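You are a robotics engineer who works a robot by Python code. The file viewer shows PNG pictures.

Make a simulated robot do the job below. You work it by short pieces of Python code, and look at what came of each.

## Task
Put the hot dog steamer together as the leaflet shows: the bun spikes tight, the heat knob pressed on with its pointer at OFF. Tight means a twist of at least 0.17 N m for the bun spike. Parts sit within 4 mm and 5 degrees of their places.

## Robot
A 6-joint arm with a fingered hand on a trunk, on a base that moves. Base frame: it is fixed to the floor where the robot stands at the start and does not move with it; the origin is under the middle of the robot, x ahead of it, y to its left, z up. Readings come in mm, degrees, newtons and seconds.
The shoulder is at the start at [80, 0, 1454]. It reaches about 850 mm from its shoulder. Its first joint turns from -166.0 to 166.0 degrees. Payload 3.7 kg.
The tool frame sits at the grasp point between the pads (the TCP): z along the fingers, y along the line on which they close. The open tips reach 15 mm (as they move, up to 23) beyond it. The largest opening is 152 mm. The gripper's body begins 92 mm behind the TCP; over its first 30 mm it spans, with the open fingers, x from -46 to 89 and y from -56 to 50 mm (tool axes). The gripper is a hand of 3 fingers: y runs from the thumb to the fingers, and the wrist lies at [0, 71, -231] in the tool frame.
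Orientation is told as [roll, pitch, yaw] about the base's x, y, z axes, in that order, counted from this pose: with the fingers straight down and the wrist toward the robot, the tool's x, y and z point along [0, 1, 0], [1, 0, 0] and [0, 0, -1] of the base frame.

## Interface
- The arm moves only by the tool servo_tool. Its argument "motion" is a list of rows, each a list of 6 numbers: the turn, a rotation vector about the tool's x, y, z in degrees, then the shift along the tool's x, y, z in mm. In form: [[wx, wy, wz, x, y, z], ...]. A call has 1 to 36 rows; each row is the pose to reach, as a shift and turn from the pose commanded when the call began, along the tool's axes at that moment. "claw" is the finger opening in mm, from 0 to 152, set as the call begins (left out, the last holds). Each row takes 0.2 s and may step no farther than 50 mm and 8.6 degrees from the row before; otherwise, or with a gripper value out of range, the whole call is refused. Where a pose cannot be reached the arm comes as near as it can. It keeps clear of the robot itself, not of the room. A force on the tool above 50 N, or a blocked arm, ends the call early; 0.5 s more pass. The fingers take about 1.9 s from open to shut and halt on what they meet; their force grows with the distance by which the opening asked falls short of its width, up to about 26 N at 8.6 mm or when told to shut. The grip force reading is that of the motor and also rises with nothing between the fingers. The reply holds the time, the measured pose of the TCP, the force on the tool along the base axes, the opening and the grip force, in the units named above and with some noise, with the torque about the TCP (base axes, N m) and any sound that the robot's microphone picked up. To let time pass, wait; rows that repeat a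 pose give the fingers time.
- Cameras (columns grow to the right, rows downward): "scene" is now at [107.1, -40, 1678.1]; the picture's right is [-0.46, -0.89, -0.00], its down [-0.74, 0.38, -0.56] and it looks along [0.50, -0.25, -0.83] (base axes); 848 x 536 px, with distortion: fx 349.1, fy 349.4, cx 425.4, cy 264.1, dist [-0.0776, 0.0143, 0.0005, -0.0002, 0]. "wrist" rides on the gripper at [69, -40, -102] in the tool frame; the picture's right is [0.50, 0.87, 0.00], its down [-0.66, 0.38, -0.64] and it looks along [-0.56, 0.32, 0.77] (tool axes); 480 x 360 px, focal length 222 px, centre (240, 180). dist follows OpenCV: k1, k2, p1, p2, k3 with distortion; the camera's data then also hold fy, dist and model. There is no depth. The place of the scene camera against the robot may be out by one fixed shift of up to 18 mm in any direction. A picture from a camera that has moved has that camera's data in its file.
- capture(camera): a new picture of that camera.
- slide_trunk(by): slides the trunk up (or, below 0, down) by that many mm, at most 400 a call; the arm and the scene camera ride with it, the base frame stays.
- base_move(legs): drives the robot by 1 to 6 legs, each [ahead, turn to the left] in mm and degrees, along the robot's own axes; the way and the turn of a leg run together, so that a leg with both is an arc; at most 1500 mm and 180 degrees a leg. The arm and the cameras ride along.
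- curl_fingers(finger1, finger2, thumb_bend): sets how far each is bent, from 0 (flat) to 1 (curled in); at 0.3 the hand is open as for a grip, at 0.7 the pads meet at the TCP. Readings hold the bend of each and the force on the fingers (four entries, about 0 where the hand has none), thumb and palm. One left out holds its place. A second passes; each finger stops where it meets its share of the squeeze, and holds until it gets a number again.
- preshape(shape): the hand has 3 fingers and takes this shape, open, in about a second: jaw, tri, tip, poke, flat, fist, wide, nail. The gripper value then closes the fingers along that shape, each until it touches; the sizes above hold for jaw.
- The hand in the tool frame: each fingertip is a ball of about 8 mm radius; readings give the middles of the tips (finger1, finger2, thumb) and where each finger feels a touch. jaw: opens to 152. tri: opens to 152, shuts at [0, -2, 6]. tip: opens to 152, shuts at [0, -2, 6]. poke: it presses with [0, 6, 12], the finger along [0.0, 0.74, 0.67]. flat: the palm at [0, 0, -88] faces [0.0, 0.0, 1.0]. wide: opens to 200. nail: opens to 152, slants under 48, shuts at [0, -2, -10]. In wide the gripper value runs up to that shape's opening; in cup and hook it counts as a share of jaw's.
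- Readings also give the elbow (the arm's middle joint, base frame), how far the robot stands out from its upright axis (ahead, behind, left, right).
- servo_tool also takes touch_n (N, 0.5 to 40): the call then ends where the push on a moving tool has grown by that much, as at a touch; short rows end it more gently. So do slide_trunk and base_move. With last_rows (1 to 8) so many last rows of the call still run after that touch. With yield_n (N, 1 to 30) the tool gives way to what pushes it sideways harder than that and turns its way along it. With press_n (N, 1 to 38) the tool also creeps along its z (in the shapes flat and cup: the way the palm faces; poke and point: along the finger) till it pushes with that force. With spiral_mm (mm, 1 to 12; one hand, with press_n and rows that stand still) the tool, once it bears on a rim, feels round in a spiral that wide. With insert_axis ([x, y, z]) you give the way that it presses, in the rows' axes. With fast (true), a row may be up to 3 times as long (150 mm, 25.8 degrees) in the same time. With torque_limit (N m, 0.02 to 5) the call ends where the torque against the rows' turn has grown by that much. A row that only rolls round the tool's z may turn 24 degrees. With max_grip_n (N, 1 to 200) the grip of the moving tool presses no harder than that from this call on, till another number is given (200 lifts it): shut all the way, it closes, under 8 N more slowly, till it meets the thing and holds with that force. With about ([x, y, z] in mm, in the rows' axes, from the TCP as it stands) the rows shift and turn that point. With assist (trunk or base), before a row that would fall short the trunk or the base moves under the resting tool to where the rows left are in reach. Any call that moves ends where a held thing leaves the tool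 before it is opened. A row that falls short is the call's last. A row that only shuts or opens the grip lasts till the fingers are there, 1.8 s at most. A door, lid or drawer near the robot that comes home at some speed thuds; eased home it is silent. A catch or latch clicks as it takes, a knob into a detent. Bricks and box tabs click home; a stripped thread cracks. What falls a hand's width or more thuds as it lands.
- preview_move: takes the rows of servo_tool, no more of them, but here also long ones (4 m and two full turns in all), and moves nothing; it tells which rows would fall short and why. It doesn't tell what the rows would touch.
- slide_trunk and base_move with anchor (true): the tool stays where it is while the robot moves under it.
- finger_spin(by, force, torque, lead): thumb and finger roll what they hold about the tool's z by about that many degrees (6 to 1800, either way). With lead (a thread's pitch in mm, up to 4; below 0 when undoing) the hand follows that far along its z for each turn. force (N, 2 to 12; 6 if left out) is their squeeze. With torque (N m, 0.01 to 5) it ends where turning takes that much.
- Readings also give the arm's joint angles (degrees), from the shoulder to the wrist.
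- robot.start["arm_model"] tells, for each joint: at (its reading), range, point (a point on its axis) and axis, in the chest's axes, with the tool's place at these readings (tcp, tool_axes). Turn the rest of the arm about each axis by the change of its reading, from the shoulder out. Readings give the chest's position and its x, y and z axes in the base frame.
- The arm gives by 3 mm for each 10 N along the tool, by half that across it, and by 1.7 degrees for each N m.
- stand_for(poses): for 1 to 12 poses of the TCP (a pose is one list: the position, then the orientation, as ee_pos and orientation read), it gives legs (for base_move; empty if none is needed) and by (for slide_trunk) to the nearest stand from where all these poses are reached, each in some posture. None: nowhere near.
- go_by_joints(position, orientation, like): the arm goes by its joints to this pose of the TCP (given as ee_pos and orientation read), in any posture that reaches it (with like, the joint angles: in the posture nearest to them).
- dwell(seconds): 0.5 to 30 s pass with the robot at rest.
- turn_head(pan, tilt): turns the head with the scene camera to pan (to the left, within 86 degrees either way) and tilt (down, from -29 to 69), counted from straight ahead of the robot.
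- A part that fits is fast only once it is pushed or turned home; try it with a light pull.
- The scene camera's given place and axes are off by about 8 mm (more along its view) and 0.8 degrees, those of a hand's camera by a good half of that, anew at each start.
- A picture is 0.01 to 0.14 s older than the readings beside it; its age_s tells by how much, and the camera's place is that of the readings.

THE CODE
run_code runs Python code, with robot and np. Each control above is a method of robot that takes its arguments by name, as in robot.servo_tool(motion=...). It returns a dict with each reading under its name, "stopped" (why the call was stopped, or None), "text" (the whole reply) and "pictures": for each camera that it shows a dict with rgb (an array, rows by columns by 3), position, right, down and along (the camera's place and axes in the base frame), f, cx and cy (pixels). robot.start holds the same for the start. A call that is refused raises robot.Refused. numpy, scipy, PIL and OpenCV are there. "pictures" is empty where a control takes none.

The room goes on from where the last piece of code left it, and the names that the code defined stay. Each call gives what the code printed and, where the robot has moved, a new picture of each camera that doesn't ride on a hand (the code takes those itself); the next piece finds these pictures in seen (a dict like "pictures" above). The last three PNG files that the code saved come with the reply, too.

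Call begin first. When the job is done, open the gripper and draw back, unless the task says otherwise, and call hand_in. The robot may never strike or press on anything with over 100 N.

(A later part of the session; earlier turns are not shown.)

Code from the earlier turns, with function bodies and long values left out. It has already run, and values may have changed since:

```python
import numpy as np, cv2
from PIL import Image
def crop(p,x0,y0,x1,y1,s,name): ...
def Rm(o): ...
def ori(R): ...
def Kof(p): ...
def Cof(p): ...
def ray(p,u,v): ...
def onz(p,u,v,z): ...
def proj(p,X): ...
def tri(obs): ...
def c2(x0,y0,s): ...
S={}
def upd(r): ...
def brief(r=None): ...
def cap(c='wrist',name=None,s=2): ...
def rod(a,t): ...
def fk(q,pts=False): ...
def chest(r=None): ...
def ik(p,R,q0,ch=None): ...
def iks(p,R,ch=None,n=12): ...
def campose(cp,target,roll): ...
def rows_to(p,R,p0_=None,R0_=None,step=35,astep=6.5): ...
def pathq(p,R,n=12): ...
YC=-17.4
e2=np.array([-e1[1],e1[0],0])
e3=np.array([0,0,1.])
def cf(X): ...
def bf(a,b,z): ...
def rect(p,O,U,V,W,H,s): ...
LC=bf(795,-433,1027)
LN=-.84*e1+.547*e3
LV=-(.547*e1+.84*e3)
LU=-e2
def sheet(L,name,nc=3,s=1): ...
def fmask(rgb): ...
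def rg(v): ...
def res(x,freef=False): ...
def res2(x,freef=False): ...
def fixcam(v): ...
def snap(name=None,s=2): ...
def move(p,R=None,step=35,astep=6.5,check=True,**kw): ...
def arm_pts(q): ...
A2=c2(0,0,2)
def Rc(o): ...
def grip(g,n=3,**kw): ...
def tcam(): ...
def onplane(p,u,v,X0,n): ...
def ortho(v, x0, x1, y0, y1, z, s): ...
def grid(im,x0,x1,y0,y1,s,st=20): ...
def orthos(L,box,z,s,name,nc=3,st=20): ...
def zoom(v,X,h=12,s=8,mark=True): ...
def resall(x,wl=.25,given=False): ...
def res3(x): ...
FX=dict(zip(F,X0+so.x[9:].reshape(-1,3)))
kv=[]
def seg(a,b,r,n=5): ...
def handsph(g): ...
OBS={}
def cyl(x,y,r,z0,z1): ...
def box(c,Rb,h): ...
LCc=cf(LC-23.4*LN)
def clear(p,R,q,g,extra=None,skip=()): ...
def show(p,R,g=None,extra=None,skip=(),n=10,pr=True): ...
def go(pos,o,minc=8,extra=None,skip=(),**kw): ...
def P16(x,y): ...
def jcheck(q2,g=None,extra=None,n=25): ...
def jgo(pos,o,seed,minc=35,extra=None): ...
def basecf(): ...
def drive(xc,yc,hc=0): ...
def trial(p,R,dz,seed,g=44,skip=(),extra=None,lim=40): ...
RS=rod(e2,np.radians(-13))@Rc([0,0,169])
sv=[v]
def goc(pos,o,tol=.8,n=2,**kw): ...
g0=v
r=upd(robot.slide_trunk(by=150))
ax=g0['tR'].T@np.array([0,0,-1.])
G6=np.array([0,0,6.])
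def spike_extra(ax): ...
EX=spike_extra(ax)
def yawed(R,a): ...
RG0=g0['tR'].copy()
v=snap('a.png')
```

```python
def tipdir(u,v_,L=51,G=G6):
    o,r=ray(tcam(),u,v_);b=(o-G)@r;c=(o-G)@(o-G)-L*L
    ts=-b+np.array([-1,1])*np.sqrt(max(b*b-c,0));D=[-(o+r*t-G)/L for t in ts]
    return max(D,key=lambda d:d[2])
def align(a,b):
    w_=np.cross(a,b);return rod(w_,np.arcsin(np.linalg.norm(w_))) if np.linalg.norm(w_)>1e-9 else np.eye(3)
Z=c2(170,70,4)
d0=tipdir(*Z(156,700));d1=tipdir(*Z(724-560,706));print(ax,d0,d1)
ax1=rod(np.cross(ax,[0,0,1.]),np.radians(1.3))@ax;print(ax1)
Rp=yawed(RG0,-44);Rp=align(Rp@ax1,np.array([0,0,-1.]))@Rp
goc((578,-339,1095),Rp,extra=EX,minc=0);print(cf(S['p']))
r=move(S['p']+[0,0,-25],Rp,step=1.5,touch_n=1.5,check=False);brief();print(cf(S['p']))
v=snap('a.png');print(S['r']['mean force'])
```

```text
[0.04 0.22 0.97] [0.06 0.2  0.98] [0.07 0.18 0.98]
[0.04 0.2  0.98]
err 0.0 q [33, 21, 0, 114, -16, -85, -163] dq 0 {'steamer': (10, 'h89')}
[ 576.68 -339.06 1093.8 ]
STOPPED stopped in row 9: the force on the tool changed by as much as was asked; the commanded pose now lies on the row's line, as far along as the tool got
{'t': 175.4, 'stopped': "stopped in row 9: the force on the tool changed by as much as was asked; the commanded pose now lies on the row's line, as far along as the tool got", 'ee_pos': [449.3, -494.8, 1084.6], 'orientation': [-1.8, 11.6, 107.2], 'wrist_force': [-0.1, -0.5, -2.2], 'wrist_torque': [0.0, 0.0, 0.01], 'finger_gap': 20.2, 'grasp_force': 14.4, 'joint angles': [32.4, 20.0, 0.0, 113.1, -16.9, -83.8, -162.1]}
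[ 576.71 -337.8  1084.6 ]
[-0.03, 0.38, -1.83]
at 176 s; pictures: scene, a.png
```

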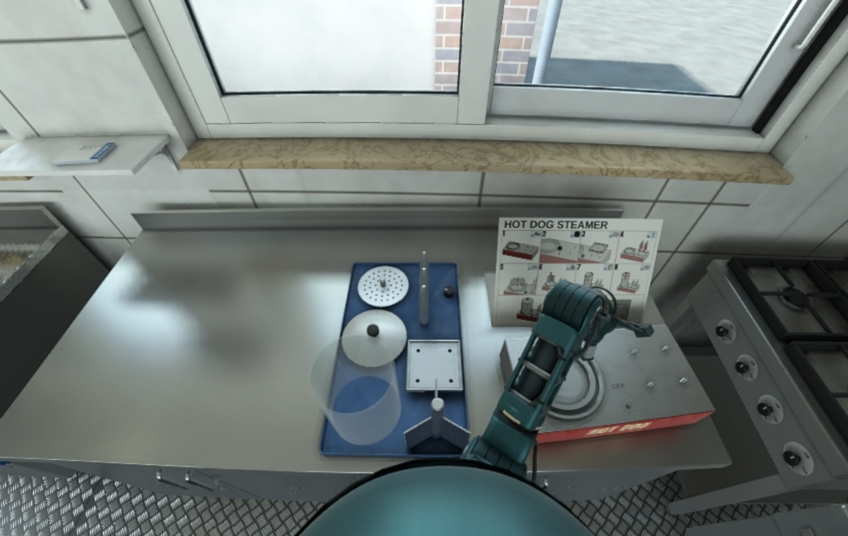

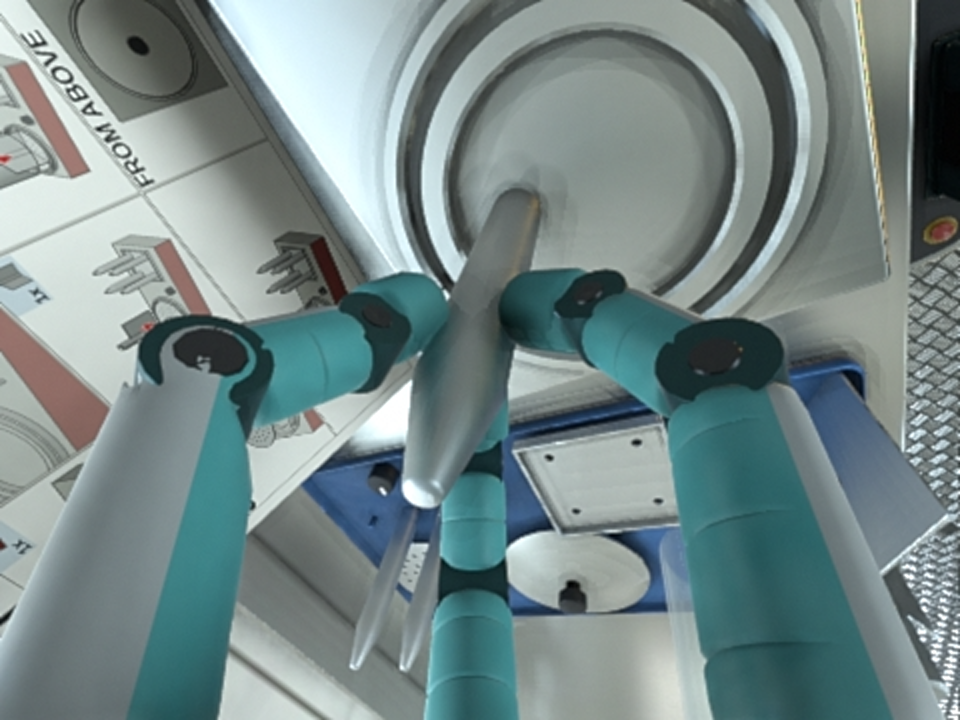

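```python
def nudge(d,n=1,hold=3,**kw):
    dt=S['R'].T@np.array(d,float)
    rows=[[0,0,0,*map(float,dt*(k+1)/n)] for k in range(n)];rows+=[rows[-1]]*hold
    r=upd(robot.servo_tool(motion=rows,**kw))
    if r['stopped']: print('STOPPED',r['stopped'])
    return r
def settle(fz=0.3,st=.7,n=8):
    for k in range(n):
        r=nudge([0,0,-st]);f=r.get('mean force',r['wrist_force']);print(cf(S['p']),f)
        if f[2]>fz: break
settle()
r=grip(0,n=3,max_grip_n=2);brief()
r=grip(26,n=4);brief()
r=grip(46,n=3);brief()
v=snap('a.png');print(cf(onz(v,*A2(422,490),1130)))
```

```text
[ 576.64 -337.92 1084.6 ] [-0.22, -0.19, -0.7]
[ 576.45 -337.98 1084.3 ] [-0.04, -0.2, 1.78]
{'t': 179.7, 'stopped': None, 'ee_pos': [449.0, -494.8, 1084.5], 'orientation': [-1.8, 11.7, 107.2], 'wrist_force': [0.5, -1.0, 2.4], 'wrist_torque': [0.01, 0.02, -0.02], 'finger_gap': 21.1, 'grasp_force': 2.5, 'joint angles': [32.4, 20.0, 0.0, 112.9, -16.9, -83.6, -162.1]}
{'t': 181.4, 'stopped': None, 'ee_pos': [449.0, -495.0, 1084.3], 'orientation': [-1.8, 11.6, 107.2], 'wrist_force': [-0.2, -0.6, -0.4], 'wrist_torque': [-0.01, 0.05, -0.01], 'finger_gap': 24.3, 'grasp_force': 0.1, 'joint angles': [32.5, 20.0, 0.0, 112.9, -16.9, -83.6, -162.1]}
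{'t': 182.6, 'stopped': None, 'ee_pos': [449.0, -494.9, 1084.4], 'orientation': [-1.8, 11.6, 107.2], 'wrist_force': [-0.2, -0.2, 0.4], 'wrist_torque': [-0.01, 0.0, -0.02], 'finger_gap': 43.3, 'grasp_force': 0.1, 'joint angles': [32.5, 20.0, 0.0, 112.9, -16.9, -83.6, -162.1]}
[ 577.4 -338.3 1130. ]
at 183 s; pictures: scene, a.png
```

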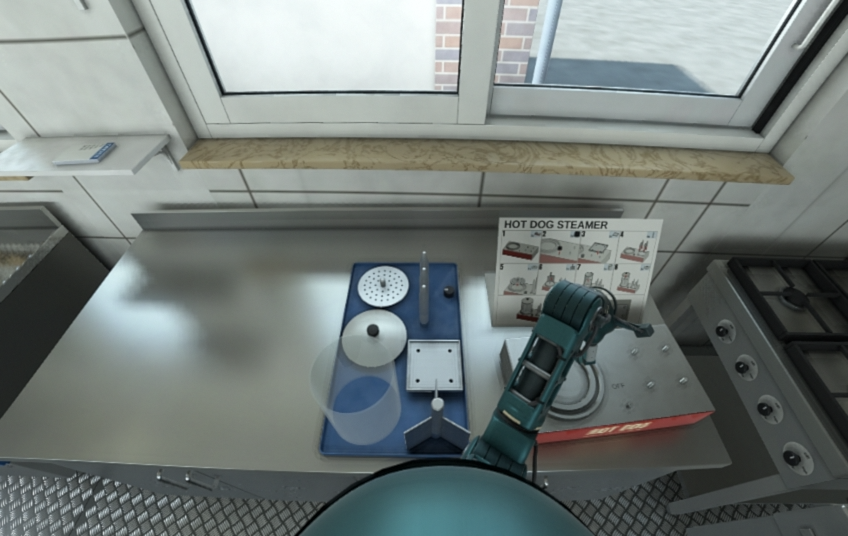

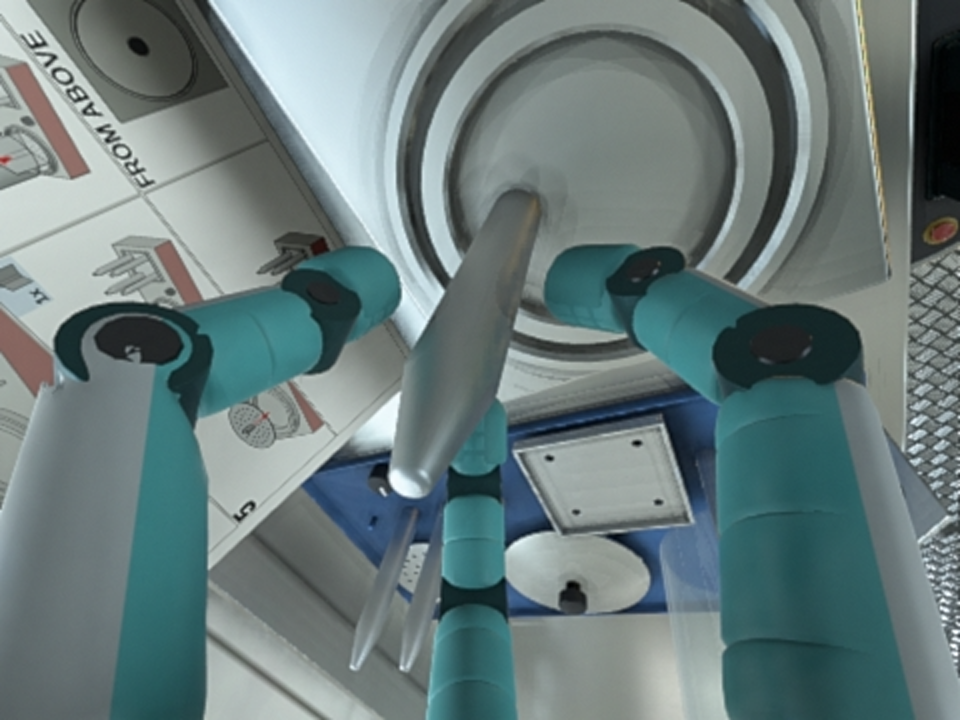

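```python
W1=cf(onz(v,*A2(411,483),1130));print(W1)
grip(60);nudge([0,0,85],n=5,hold=0)
OBS['w1']=cyl(W1[0],W1[1],12,966,1131)
for dz in (-100,-120,-150):
  for ty in (0,3):
    R=rod(e2,np.radians(-ty))@Rc([0,0,166]);p=bf(852.5,-35,990)-R[:,2]*6
    print(dz,ty,trial(p,R,dz,[0,50,0,50,-20,-70,-150],skip=('sp2',),lim=80))
```

```text
[ 578.59 -340.61 1130.  ]
-100 0 ([-3, 65, 0, 30, -13, -57, -159], 0, {'sp0': (58, 'h6'), 'sp1': (17, 'h11')})
-100 3 ([-3, 59, 0, 41, -13, -59, -160], 0, {'sp0': (55, 'h6'), 'sp1': (17, 'h11'), 'glass': (71, 'arm'), 'divpost': (78, 'arm')})
-120 0 ([-3, 65, 0, 35, -13, -61, -160], 0, {'sp0': (58, 'h6'), 'sp1': (17, 'h11')})
-120 3 ([-3, 60, 0, 44, -13, -63, -161], 0, {'sp0': (55, 'h6'), 'sp1': (17, 'h11'), 'glass': (56, 'arm'), 'divpost': (62, 'arm')})
-150 0 ([-3, 66, 0, 39, -12, -66, -162], 0, {'sp0': (58, 'h6'), 'sp1': (17, 'h11'), 'glass': (57, 'arm'), 'divpost': (69, 'arm')})
-150 3 ([-3, 61, 0, 48, -12, -68, -162], 0, {'sp0': (55, 'h6'), 'sp1': (17, 'h11'), 'glass': (36, 'arm'), 'divpost': (44, 'arm')})
at 186 s; pictures: scene
```

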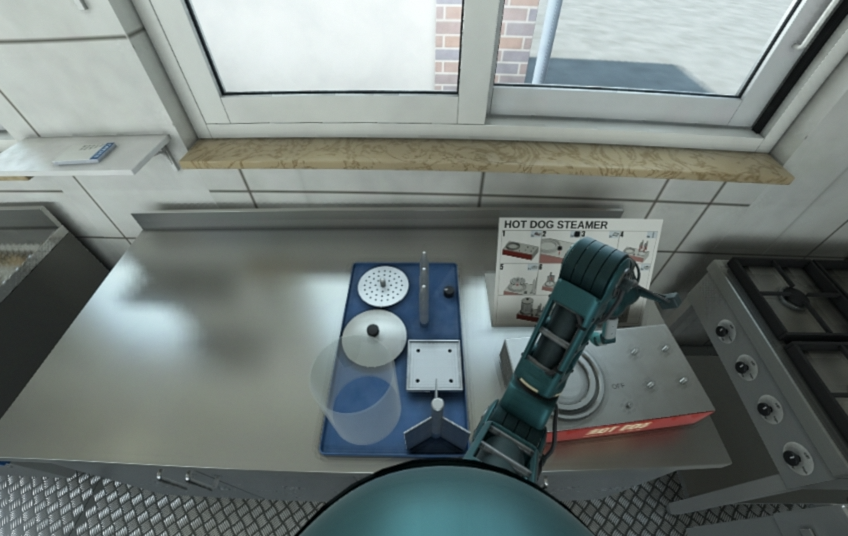

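```python
grip(46,n=1)
go((740,-150,1170),yawed(RG0,-22))
RV=Rc([0,0,166])
goc((852.5,-35,1106),RV)
r=upd(robot.slide_trunk(by=-35));v=snap('a.png');print(cf(S['p']),proj(v,bf(852.5,-35,1039.5))*2)
def findtip(v,X,h=14):
    Image.fromarray(zoom(v,X,h,10)).save('z.png')
findtip(v,bf(852.5,-35,1039.5))
```

```text
err 0.0 q [6, 38, 0, 100, -20, -88, -160] dq 3 {'w1': (21, 'h15')}
err 0.0 q [-3, 65, 0, 32, -13, -59, -160] dq 15 {}
[ 852.68  -35.33 1071.5 ] [[473.89 294.49]]
at 193 s; pictures: scene, a.png, z.png
```

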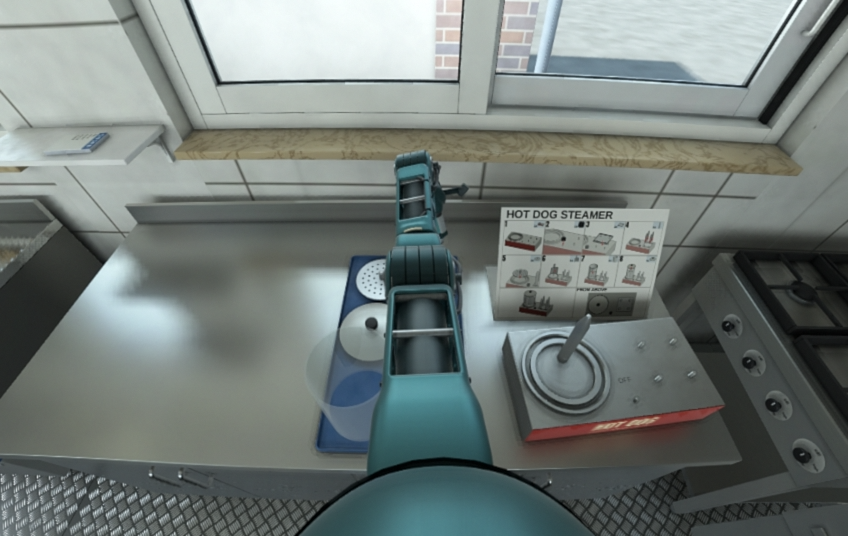

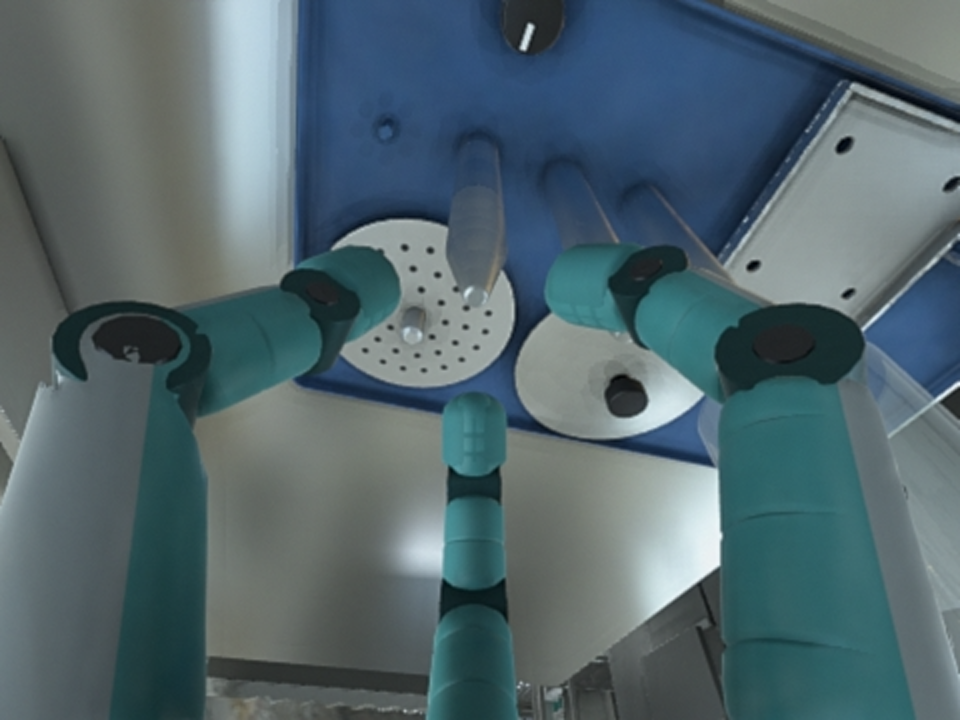

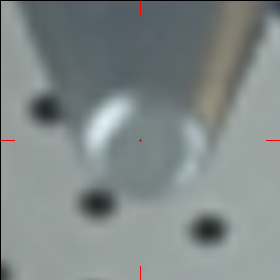

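```python
r=upd(robot.slide_trunk(by=-75,touch_n=2));print(r['stopped'],cf(S['p']))
va=snap()
r=grip(0,n=1,max_grip_n=6);r=grip(0,n=3,max_grip_n=16);brief();print(r['fingertips'],r['finger forces'])
g1=snap()
r=upd(robot.slide_trunk(by=110));del OBS['sp2']
v=snap();print(S['r']['mean force'])
sheet([x['rgb'][70:270,170:310] for x in (va,g1,v)],'b.png',3,3)
print(proj(tcam(),[[0,0,-44],[0,0,120]])-[170,70])
```

```text
None [852.68 -35.33 995.9 ]
{'t': 201.2, 'stopped': None, 'ee_pos': [801.9, -288.2, 995.1], 'orientation': [-0.2, 0.1, 148.7], 'wrist_force': [1.0, 0.2, -0.8], 'wrist_torque': [-0.01, -0.03, 0.02], 'finger_gap': 18.2, 'grasp_force': 11.6, 'joint angles': [-3.0, 64.2, 0.0, 33.3, -12.5, -59.1, -160.1]}
[[14.6, 9.0, 5.9], [-16.3, 9.0, 6.4], [0.1, -16.2, 5.8]] [9.5, 9.9, 0.0, 0.0, 10.7, 0.2]
[0.24, 0.23, -1.65]
[[ 65.84 178.36]
 [ 67.04  28.45]]
at 204 s; pictures: scene, b.png
```

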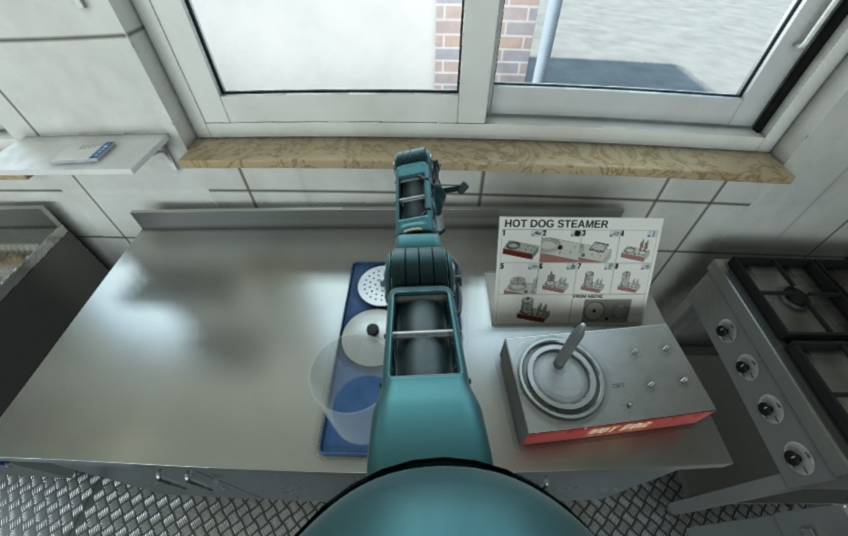

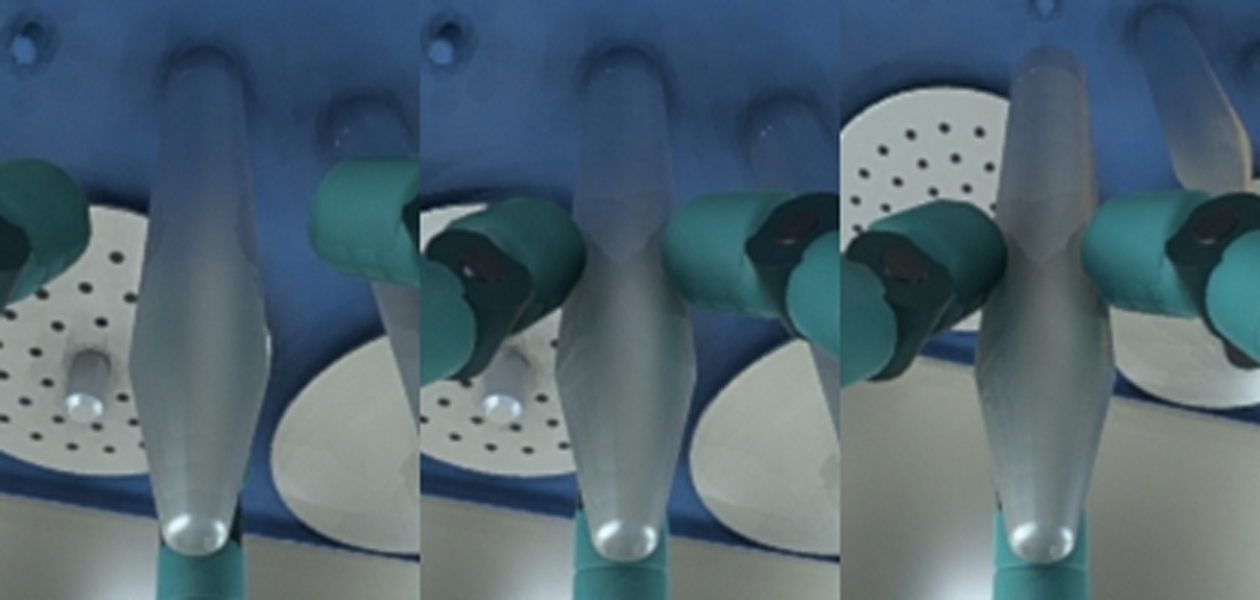

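```python
EX=spike_extra(np.array([0,0,1.]))
go((845,-110,1115),(0,0,160),extra=EX)
go((740,-135,1130),(0,0,150),extra=EX)
go((590,-215,1135),(0,0,132),extra=EX)
go((520,-280,1125),(0,0,122),extra=EX)
go((513,-339,1120),(0,0,117),extra=EX)
goc((513,-339,1095),(0,0,117),extra=EX,minc=0);print(cf(S['p']))
r=move(S['p']+[0,0,-20],Rc([0,0,117]),step=1.5,touch_n=1.5,check=False);print(cf(S['p']))
settle()
v=snap('a.png');brief()
```

```text
err 0.0 q [3, 63, 0, 39, -12, -64, -162] dq 1 {'sp1': (30, 'h87')}
err 0.0 q [6, 43, 0, 86, -15, -91, -161] dq 8 {}
err 0.0 q [18, 28, 0, 119, -20, -110, -163] dq 4 {}
err 0.0 q [31, 23, 0, 126, -19, -111, -165] dq 1 {'w1': (25, 'h41')}
err 0.0 q [38, 26, 0, 118, -16, -106, -165] dq 1 {'steamer': (35, 'h89'), 'w1': (22, 'h42')}
err 0.0 q [39, 23, 0, 117, -16, -102, -164] dq 0 {'steamer': (10, 'h89'), 'w1': (31, 'h27')}
[ 512.77 -340.44 1093.3 ]
STOPPED stopped in row 7: the force on the tool changed by as much as was asked; the commanded pose now lies on the row's line, as far along as the tool got
[ 513.28 -340.39 1086.1 ]
[ 511.58 -337.98 1086.1 ] [-0.19, 0.06, -0.72]
[ 511.26 -338.29 1085.9 ] [-0.36, -0.22, 2.31]
{'t': 217.9, 'stopped': None, 'ee_pos': [386.7, -475.6, 1085.9], 'orientation': [0.1, 0.0, 99.6], 'wrist_force': [-0.6, -0.7, 1.8], 'wrist_torque': [-0.02, -0.01, -0.01], 'finger_gap': 18.4, 'grasp_force': 15.7, 'joint angles': [38.5, 21.9, 0.0, 115.9, -16.0, -100.2, -163.5]}
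at 218 s; pictures: scene, a.png
```

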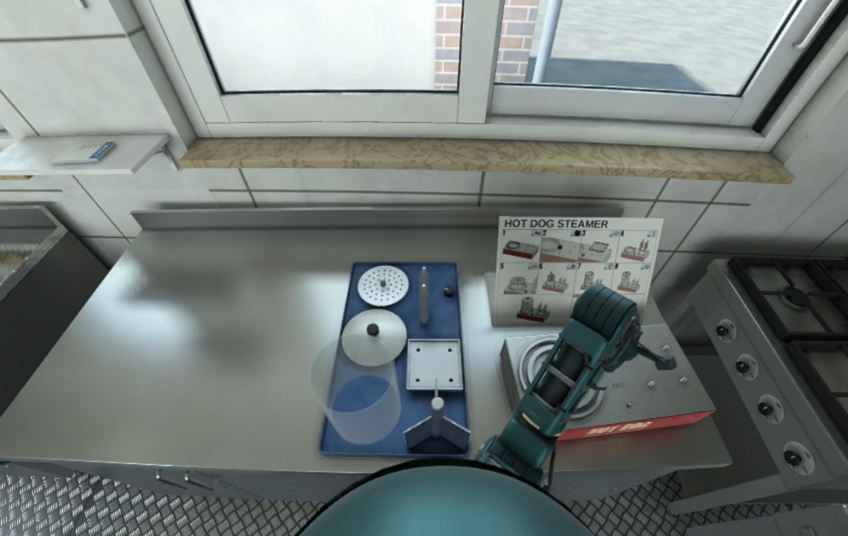

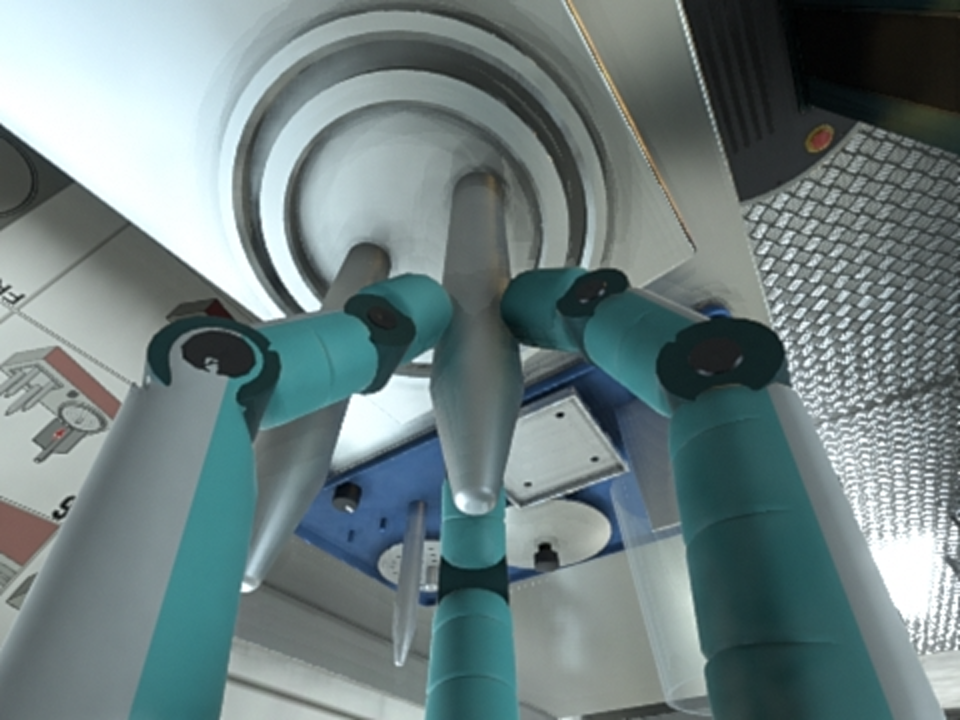

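```python
def release(g=46):
    grip(0,n=3,max_grip_n=2);grip(26,n=4);grip(g,n=3)
release();v=snap('a.png')
W2=cf(S['p']);print(W2)
nudge([0,0,30],n=3,hold=0)
go((W2[0],W2[1],1165),rod(e2,np.radians(-6))@Rc([0,0,115]),skip=('w1',))
OBS['w2']=cyl(W2[0],W2[1],12,966,1131)
go((640,-330,1230),rod(e2,np.radians(-20))@Rc([0,0,125]))
r=upd(robot.slide_trunk(by=22));print(r['trunk travel left (down, up)'])
go((780,-100,1270),rod(e2,np.radians(-20))@Rc([0,0,150]))
print([cf(P).round() for P in arm_pts(np.array(S['r']['joint angles']))])
```

```text
[ 511.93 -339.44 1087.9 ]
err 0.0 q [41, 30, 0, 125, -13, -112, -163] dq 1 {}
err 0.0 q [34, 40, 0, 114, -6, -101, -157] dq 2 {'w2': (23, 'h15')}
[-833.0, 7.0]
err 0.0 q [2, 47, 0, 100, -17, -91, -157] dq 4 {}
[array([ 196.,  -52., 1569.]), array([ 196.,  -52., 1471.]), array([ 472.,  -59., 1267.]), array([ 547.,  -61., 1317.]), array([ 645.,  -63., 1466.]), array([ 700.,  -86., 1429.]), array([ 781., -101., 1270.])]
at 229 s; pictures: scene, a.png
```

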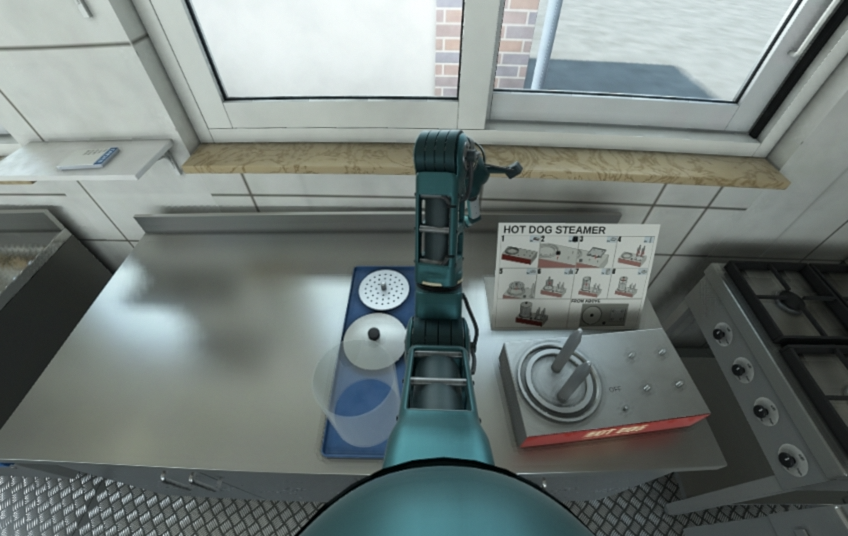

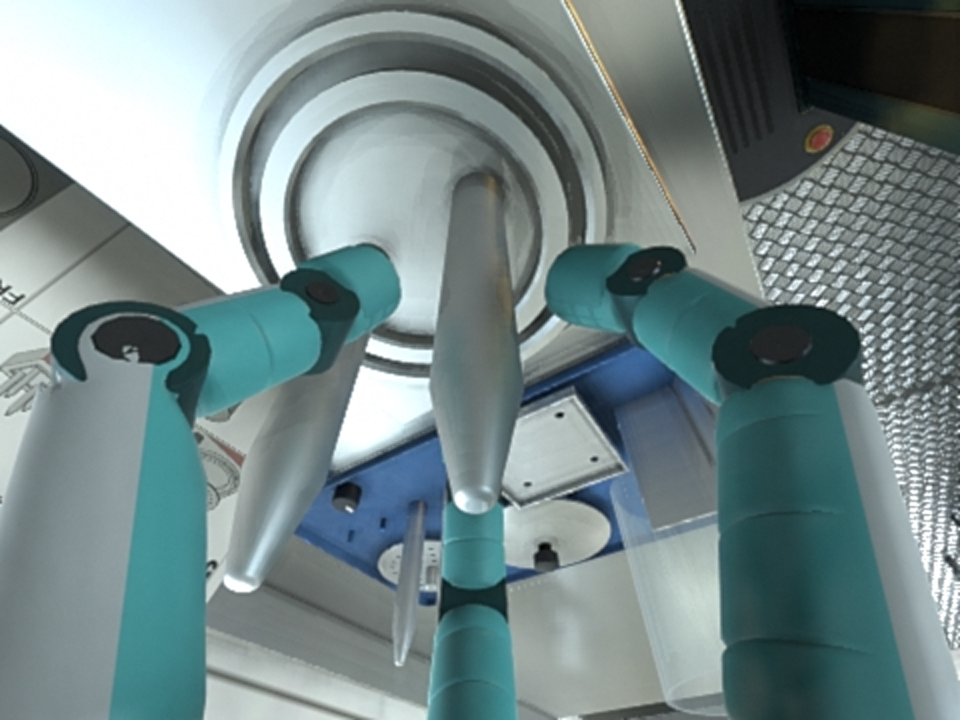

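```python
def trial2(p,R,xb,yb,zc,seed,g=44,skip=(),extra=None,lim=40,hc=0):
    sv_=S['r']['chest position'],S['r']['chest axes']
    S['r']['chest position']=bf(xb-3,yb+1,zc);S['r']['chest axes']=rod(e3,np.radians(YC+hc)).T
    try:
        q,e=ik(p,R,seed);cl=clear(p,R,q,g,extra,skip)
    finally: S['r']['chest position'],S['r']['chest axes']=sv_
    return q.round().astype(int).tolist(),round(e),{k:v_ for k,v_ in cl.items() if v_[0]<lim}
for yb in (-200,-230):
  for zc in (1260,1220):
    for ty in (0,3,6):
        R=rod(e2,np.radians(-ty))@Rc([0,0,152]);p=bf(845,-107,886)-R[:,2]*6
        print(yb,zc,ty,trial2(p,R,118,yb,zc,[0,50,0,50,-20,-70,-150],g=40,skip=('counter',)))
  print('shaft',trial2(bf(481,-469,990),Rc([0,0,69]),118,yb,1475,[30,20,0,100,-30,-90,-110]))
  for n in ('FL','FR','BL','BR'):
    x,y,_=cf(FX[n]);print(n,trial2(bf(x,y,1095),Rc([0,0,100]),118,yb,1475,[30,20,0,100,-30,-90,-110]))
```

```text
-200 1260 0 ([-12, 71, 0, 14, -30, -55, -129], 6, {'leaf': (28, 'h75'), 'sp1': (14, 'h77'), 'rimR': (1, 'h14')})
-200 1260 3 ([-12, 67, 0, 22, -30, -57, -130], 0, {'leaf': (25, 'h75'), 'sp0': (34, 'h78'), 'sp1': (11, 'h77'), 'rimR': (0, 'h14')})
-200 1260 6 ([-13, 60, 0, 37, -30, -61, -132], 0, {'leaf': (22, 'h75'), 'sp0': (27, 'h78'), 'sp1': (9, 'h77'), 'divpost': (14, 'arm'), 'rimR': (-1, 'h14')})
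-200 1220 0 ([-12, 75, 0, 14, -29, -59, -132], 1, {'leaf': (28, 'h75'), 'sp1': (14, 'h77'), 'rimR': (1, 'h14')})
-200 1220 3 ([-12, 65, 0, 34, -27, -67, -136], 0, {'leaf': (25, 'h75'), 'sp0': (34, 'h78'), 'sp1': (11, 'h77'), 'divpost': (15, 'arm'), 'divfin': (37, 'arm'), 'rimR': (0, 'h14')})
-200 1220 6 ([-13, 61, 0, 44, -28, -68, -137], 0, {'leaf': (22, 'h75'), 'sp0': (27, 'h78'), 'sp1': (9, 'h77'), 'divpost': (3, 'arm'), 'divfin': (10, 'arm'), 'rimR': (-1, 'h14')})
shaft ([33, 14, 0, 98, -40, -100, -114], 0, {'steamer': (10, 'h15')})
FL ([40, 28, 0, 101, -24, -96, -150], 0, {})
FR ([47, 37, 0, 84, -21, -86, -152], 0, {})
BL ([33, 37, 0, 84, -28, -91, -141], 0, {})
BR ([40, 47, 0, 64, -25, -79, -142], 0, {})
-230 1260 0 ([-15, 71, 0, 14, -32, -55, -126], 11, {'leaf': (28, 'h75'), 'sp1': (14, 'h77'), 'rimR': (1, 'h14')})
-230 1260 3 ([-15, 70, 0, 14, -33, -54, -124], 4, {'leaf': (25, 'h75'), 'sp0': (34, 'h78'), 'sp1': (11, 'h77'), 'rimR': (0, 'h14')})
-230 1260 6 ([-15, 64, 0, 29, -33, -59, -127], 0, {'leaf': (22, 'h75'), 'sp0': (27, 'h78'), 'sp1': (9, 'h77'), 'divpost': (37, 'arm'), 'rimR': (-1, 'h14')})
-230 1220 0 ([-15, 75, 0, 14, -30, -60, -128], 6, {'leaf': (28, 'h75'), 'sp1': (14, 'h77'), 'rimR': (1, 'h14')})
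-230 1220 3 ([-15, 70, 0, 25, -30, -63, -130], 0, {'leaf': (25, 'h75'), 'sp0': (34, 'h78'), 'sp1': (11, 'h77'), 'divpost': (37, 'arm'), 'rimR': (0, 'h14')})
-230 1220 6 ([-15, 63, 0, 38, -30, -67, -132], 0, {'leaf': (22, 'h75'), 'sp0': (27, 'h78'), 'sp1': (9, 'h77'), 'divpost': (17, 'arm'), 'divfin': (26, 'arm'), 'rimR': (-1, 'h14')})
shaft ([29, 12, 0, 102, -41, -103, -112], 0, {'steamer': (10, 'h15')})
FL ([37, 25, 0, 106, -26, -99, -148], 0, {})
FR ([44, 33, 0, 90, -22, -90, -151], 0, {})
BL ([30, 34, 0, 89, -30, -94, -140], 0, {})
BR ([37, 43, 0, 72, -26, -84, -142], 0, {})
at 229 s; pictures: none, as the robot has not moved
```

```python
for yb in (-54,-140):
  for zc in (1300,1270,1240):
    for ty in (0,3):
        R=rod(e2,np.radians(-ty))@Rc([0,0,150]);p=bf(845,-107,887)-R[:,2]*6
        print(yb,zc,ty,trial2(p,R,119,yb,zc,[0,50,0,50,-20,-70,-150],g=38,skip=('counter',),lim=60))
  print('shaft',trial2(bf(481,-469,990),Rc([0,0,67]),119,yb,1475,[30,20,0,100,-30,-90,-110],lim=60))
```

```text
-54 1300 0 ([2, 67, 0, 14, -25, -46, -140], 5, {'leaf': (26, 'h75'), 'sp0': (42, 'h78'), 'sp1': (14, 'h77'), 'rimR': (3, 'h46')})
-54 1300 3 ([2, 61, 0, 27, -23, -51, -143], 0, {'leaf': (23, 'h75'), 'sp0': (34, 'h78'), 'sp1': (11, 'h77'), 'glass': (51, 'arm'), 'divpost': (35, 'arm'), 'rimR': (2, 'h14')})
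-54 1270 0 ([2, 67, 0, 20, -22, -53, -144], 0, {'leaf': (26, 'h75'), 'sp0': (42, 'h78'), 'sp1': (14, 'h77'), 'glass': (54, 'arm'), 'divpost': (44, 'arm'), 'rimR': (3, 'h46')})
-54 1270 3 ([2, 59, 0, 37, -21, -58, -146], 0, {'leaf': (23, 'h75'), 'sp0': (34, 'h78'), 'sp1': (11, 'h77'), 'glass': (28, 'arm'), 'divpost': (-1, 'arm'), 'divfin': (54, 'arm'), 'rimR': (2, 'h14')})
-54 1240 0 ([2, 65, 0, 32, -20, -62, -148], 0, {'leaf': (26, 'h75'), 'sp0': (38, 'arm'), 'sp1': (14, 'h77'), 'glass': (29, 'arm'), 'divpost': (7, 'arm'), 'divfin': (54, 'arm'), 'rimR': (3, 'h46')})
-54 1240 3 ([2, 60, 0, 42, -20, -64, -149], 0, {'leaf': (23, 'h75'), 'sp0': (32, 'arm'), 'sp1': (11, 'h77'), 'glass': (21, 'arm'), 'divpost': (-21, 'arm'), 'divfin': (26, 'arm'), 'rimR': (2, 'h14')})
shaft ([48, 31, 0, 71, -36, -84, -117], 0, {'steamer': (10, 'h15'), 'w2': (44, 'arm')})
-140 1300 0 ([-6, 67, 0, 14, -30, -50, -130], 7, {'leaf': (26, 'h75'), 'sp0': (42, 'h78'), 'sp1': (14, 'h77'), 'rimR': (3, 'h46')})
-140 1300 3 ([-7, 65, 0, 18, -30, -50, -130], 0, {'leaf': (23, 'h75'), 'sp0': (34, 'h78'), 'sp1': (11, 'h77'), 'rimR': (2, 'h14')})
-140 1270 0 ([-6, 70, 0, 14, -28, -53, -133], 2, {'leaf': (26, 'h75'), 'sp0': (42, 'h78'), 'sp1': (14, 'h77'), 'rimR': (3, 'h46')})
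-140 1270 3 ([-7, 61, 0, 33, -27, -60, -136], 0, {'leaf': (23, 'h75'), 'sp0': (34, 'h78'), 'sp1': (11, 'h77'), 'divpost': (14, 'arm'), 'rimR': (2, 'h14')})
-140 1240 0 ([-7, 67, 0, 27, -25, -63, -138], 0, {'leaf': (26, 'h75'), 'sp0': (42, 'h78'), 'sp1': (14, 'h77'), 'divpost': (24, 'arm'), 'rimR': (3, 'h46')})
-140 1240 3 ([-7, 61, 0, 40, -25, -66, -140], 0, {'leaf': (23, 'h75'), 'sp0': (34, 'h78'), 'sp1': (11, 'h77'), 'divpost': (-6, 'arm'), 'divfin': (33, 'arm'), 'rimR': (2, 'h14')})
shaft ([40, 20, 0, 89, -38, -94, -115], 0, {'steamer': (10, 'h15'), 'w2': (41, 'arm')})
at 229 s; pictures: none, as the robot has not moved
```

```python
go((700,-90,1290),rod(e2,np.radians(-20))@Rc([0,0,150]))
print([cf(P).round() for P in arm_pts(np.array(S['r']['joint angles']))])
drive(114,-203,0)
RK=rod(e2,np.radians(-3.5))@Rc([0,0,150]);p=bf(845,-107,887)-RK[:,2]*6
(xb,yb),hb=basecf()
for zc in (1280,1260,1240): print(trial2(p,RK,xb,yb,zc,[0,50,0,50,-20,-70,-150],g=38,skip=('counter',),lim=60,hc=hb))
```

```text
err 0.0 q [1, 43, 0, 120, -19, -106, -162] dq 2 {}
[array([ 198.,  -51., 1568.]), array([ 198.,  -51., 1470.]), array([ 456.,  -53., 1244.]), array([ 513.,  -53., 1314.]), array([ 564.,  -53., 1485.]), array([ 619.,  -75., 1448.]), array([ 701.,  -88., 1289.])]
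None (array([ 113.1 , -197.73]), 1.1999999999999993) [ 698.42 -226.93 1289.7 ]
([-11, 69, 0, 14, -34, -51, -123], 5, {'leaf': (22, 'h75'), 'sp0': (33, 'h78'), 'sp1': (10, 'h77'), 'rimR': (2, 'h14')})
([-11, 71, 0, 14, -33, -54, -125], 1, {'leaf': (22, 'h75'), 'sp0': (33, 'h78'), 'sp1': (10, 'h77'), 'rimR': (2, 'h14')})
([-11, 68, 0, 24, -30, -60, -130], 0, {'leaf': (22, 'h75'), 'sp0': (33, 'h78'), 'sp1': (10, 'h77'), 'divpost': (33, 'arm'), 'rimR': (2, 'h14')})
at 239 s; pictures: scene
```

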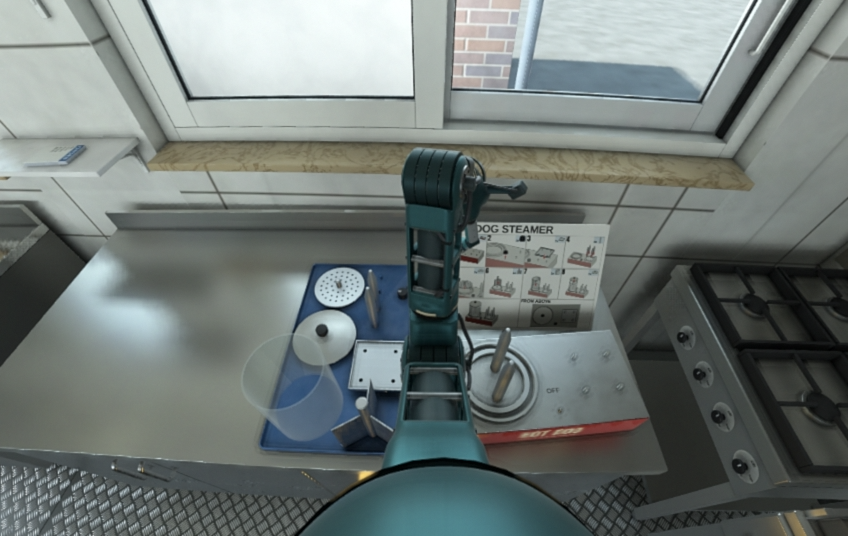

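```python
X,e=tri([(kv[0],*P16(347,57)),(kv[1],*P16(1146,40)),(kv[2],*P16(257,68))]);print('leaf BL',cf(X),e)
# left edge points back-projected on the leaflet plane
nL=LN+.29*LU/100+3.21*LV/100
for v_,(x,y) in [(kv[0],(0,72)),(kv[1],(770,143)),(kv[0],(200,63))]: print(cf(onplane(v_,*P16(x,y),LC-23.4*LN,nL)))
print(LCc)
grip(38,n=1)
RK=rod(e2,np.radians(-4.5))@Rc([0,0,150])
go((800,-107,1180),RK)
zc=S['r']['chest position'][2];print(zc)
go((844.5,-107,893+zc-1250),RK)
v=snap('a.png');orthos([v],(805,885,-145,-65),893,5,'b.png',1,10)
```

```text
leaf BL [ 732.25 -218.79  873.02] [1.7, 1.7, 0.2]
[ 846.75 -219.64 1068.32]
[ 852.11 -228.99 1077.09]
[ 802.26 -219.78  994.94]
[ 814.66 -433.   1014.2 ]
err 0.0 q [-12, 55, 0, 66, -27, -85, -142] dq 8 {}
1470.0
err 0.0 q [-11, 64, 0, 30, -31, -62, -130] dq 6 {}
at 244 s; pictures: scene, a.png, b.png
```

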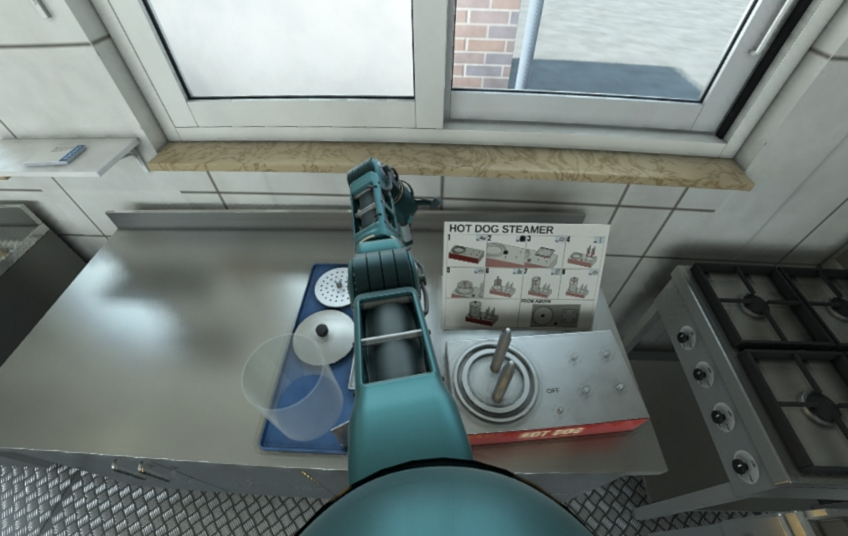

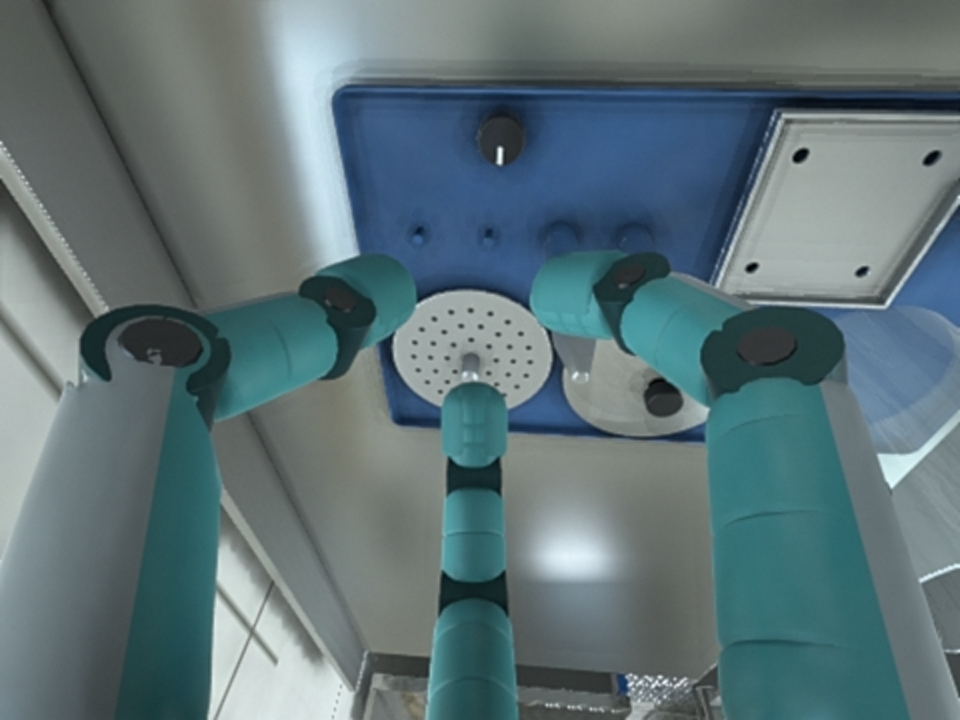

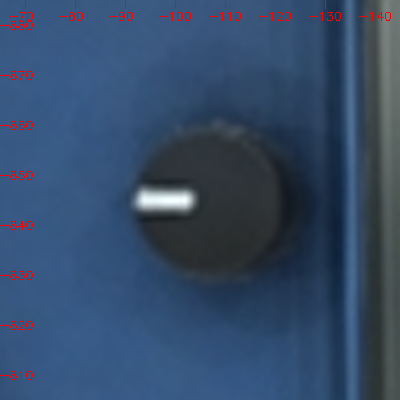

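```python
OBS['leaf']=box(LCc+[0,4,0],np.array([[0,1,0],[.547,0,.837],[-.837,0,.547]]).T,np.array([211,165,4]))
r=upd(robot.slide_trunk(by=-100));print(r['stopped'],cf(S['p']))
r=upd(robot.slide_trunk(by=-95,touch_n=2.5));print(r['stopped'],cf(S['p']),r['wrist_force'])
v=snap('a.png');orthos([v],(805,885,-145,-65),893,5,'b.png',1,10);print(cf(S['p']),S['r']['mean force'])
```

```text
None [ 844.64 -105.97 1016.1 ]
None [ 844.04 -107.41  918.4 ] [-0.1, -0.6, -0.1]
[ 844.04 -107.41  918.3 ] [0.25, 0.21, -0.03]
at 253 s; pictures: scene, a.png, b.png
```

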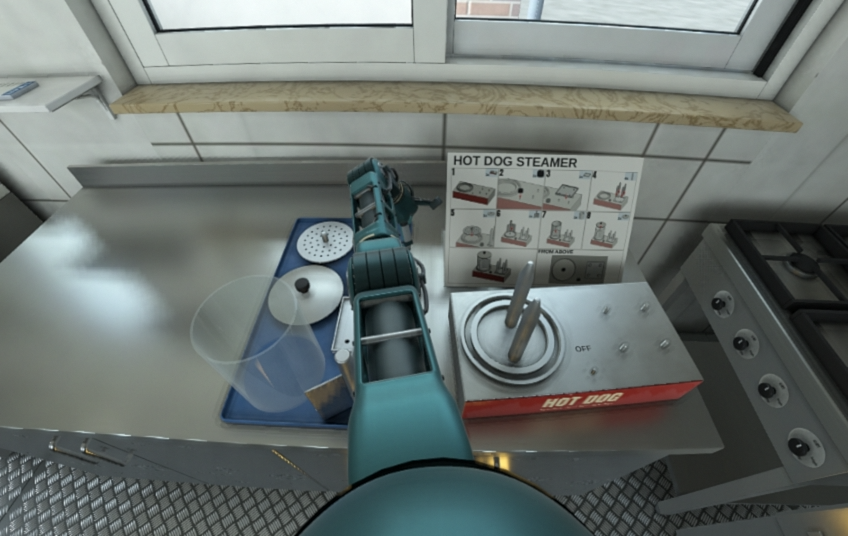

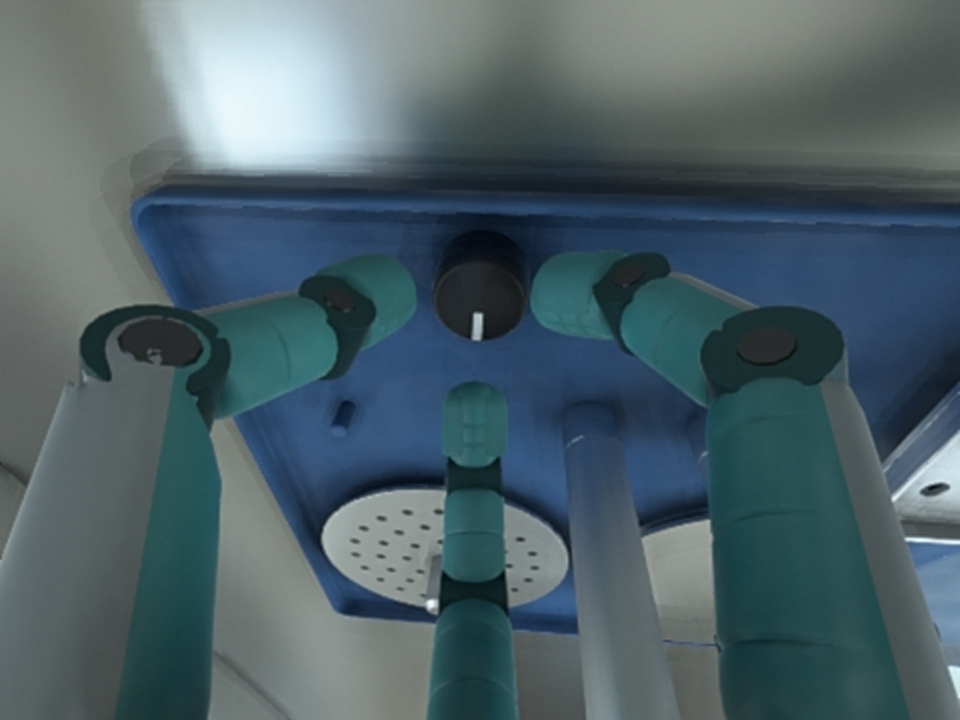

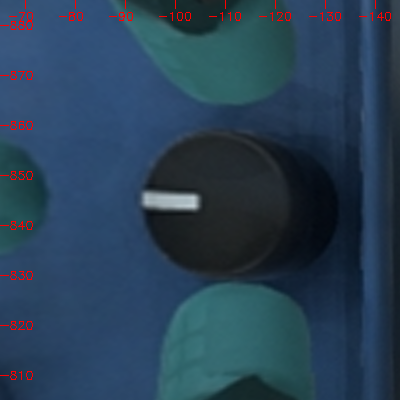

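```python
r=upd(robot.slide_trunk(by=-24.5,touch_n=2));print(r['stopped'],cf(S['p']),r['wrist_force'],r['fingertips'])
ka=snap()
r=grip(0,n=1,max_grip_n=6);r=grip(0,n=4,max_grip_n=15);brief();print(r['fingertips'],r['finger forces'],r.get('mean force'))
kb=snap('a.png')
sheet([x['rgb'][110:230,180:300] for x in (ka,kb)],'b.png',2,5)
```

```text
None [ 844.55 -105.68  895.2 ] [0.0, 1.1, 0.8] [[22.3, 13.7, 6.5], [-24.0, 14.6, 7.2], [-0.1, -26.9, 6.0]]
{'t': 257.2, 'stopped': None, 'ee_pos': [774.3, -353.5, 895.3], 'orientation': [-2.4, 3.6, 132.6], 'wrist_force': [0.5, 0.3, 0.3], 'wrist_torque': [0.02, -0.03, 0.0], 'finger_gap': 25.1, 'grasp_force': 10.6, 'joint angles': [-11.3, 64.3, 0.0, 30.0, -30.3, -61.6, -129.9]}
[[19.3, 10.6, 6.1], [-19.3, 10.7, 6.5], [-0.3, -20.3, 6.5]] [8.6, 9.5, 0.1, 0.0, 10.5, 0.1] [0.51, 0.09, 0.46]
at 258 s; pictures: scene, a.png, b.png
```

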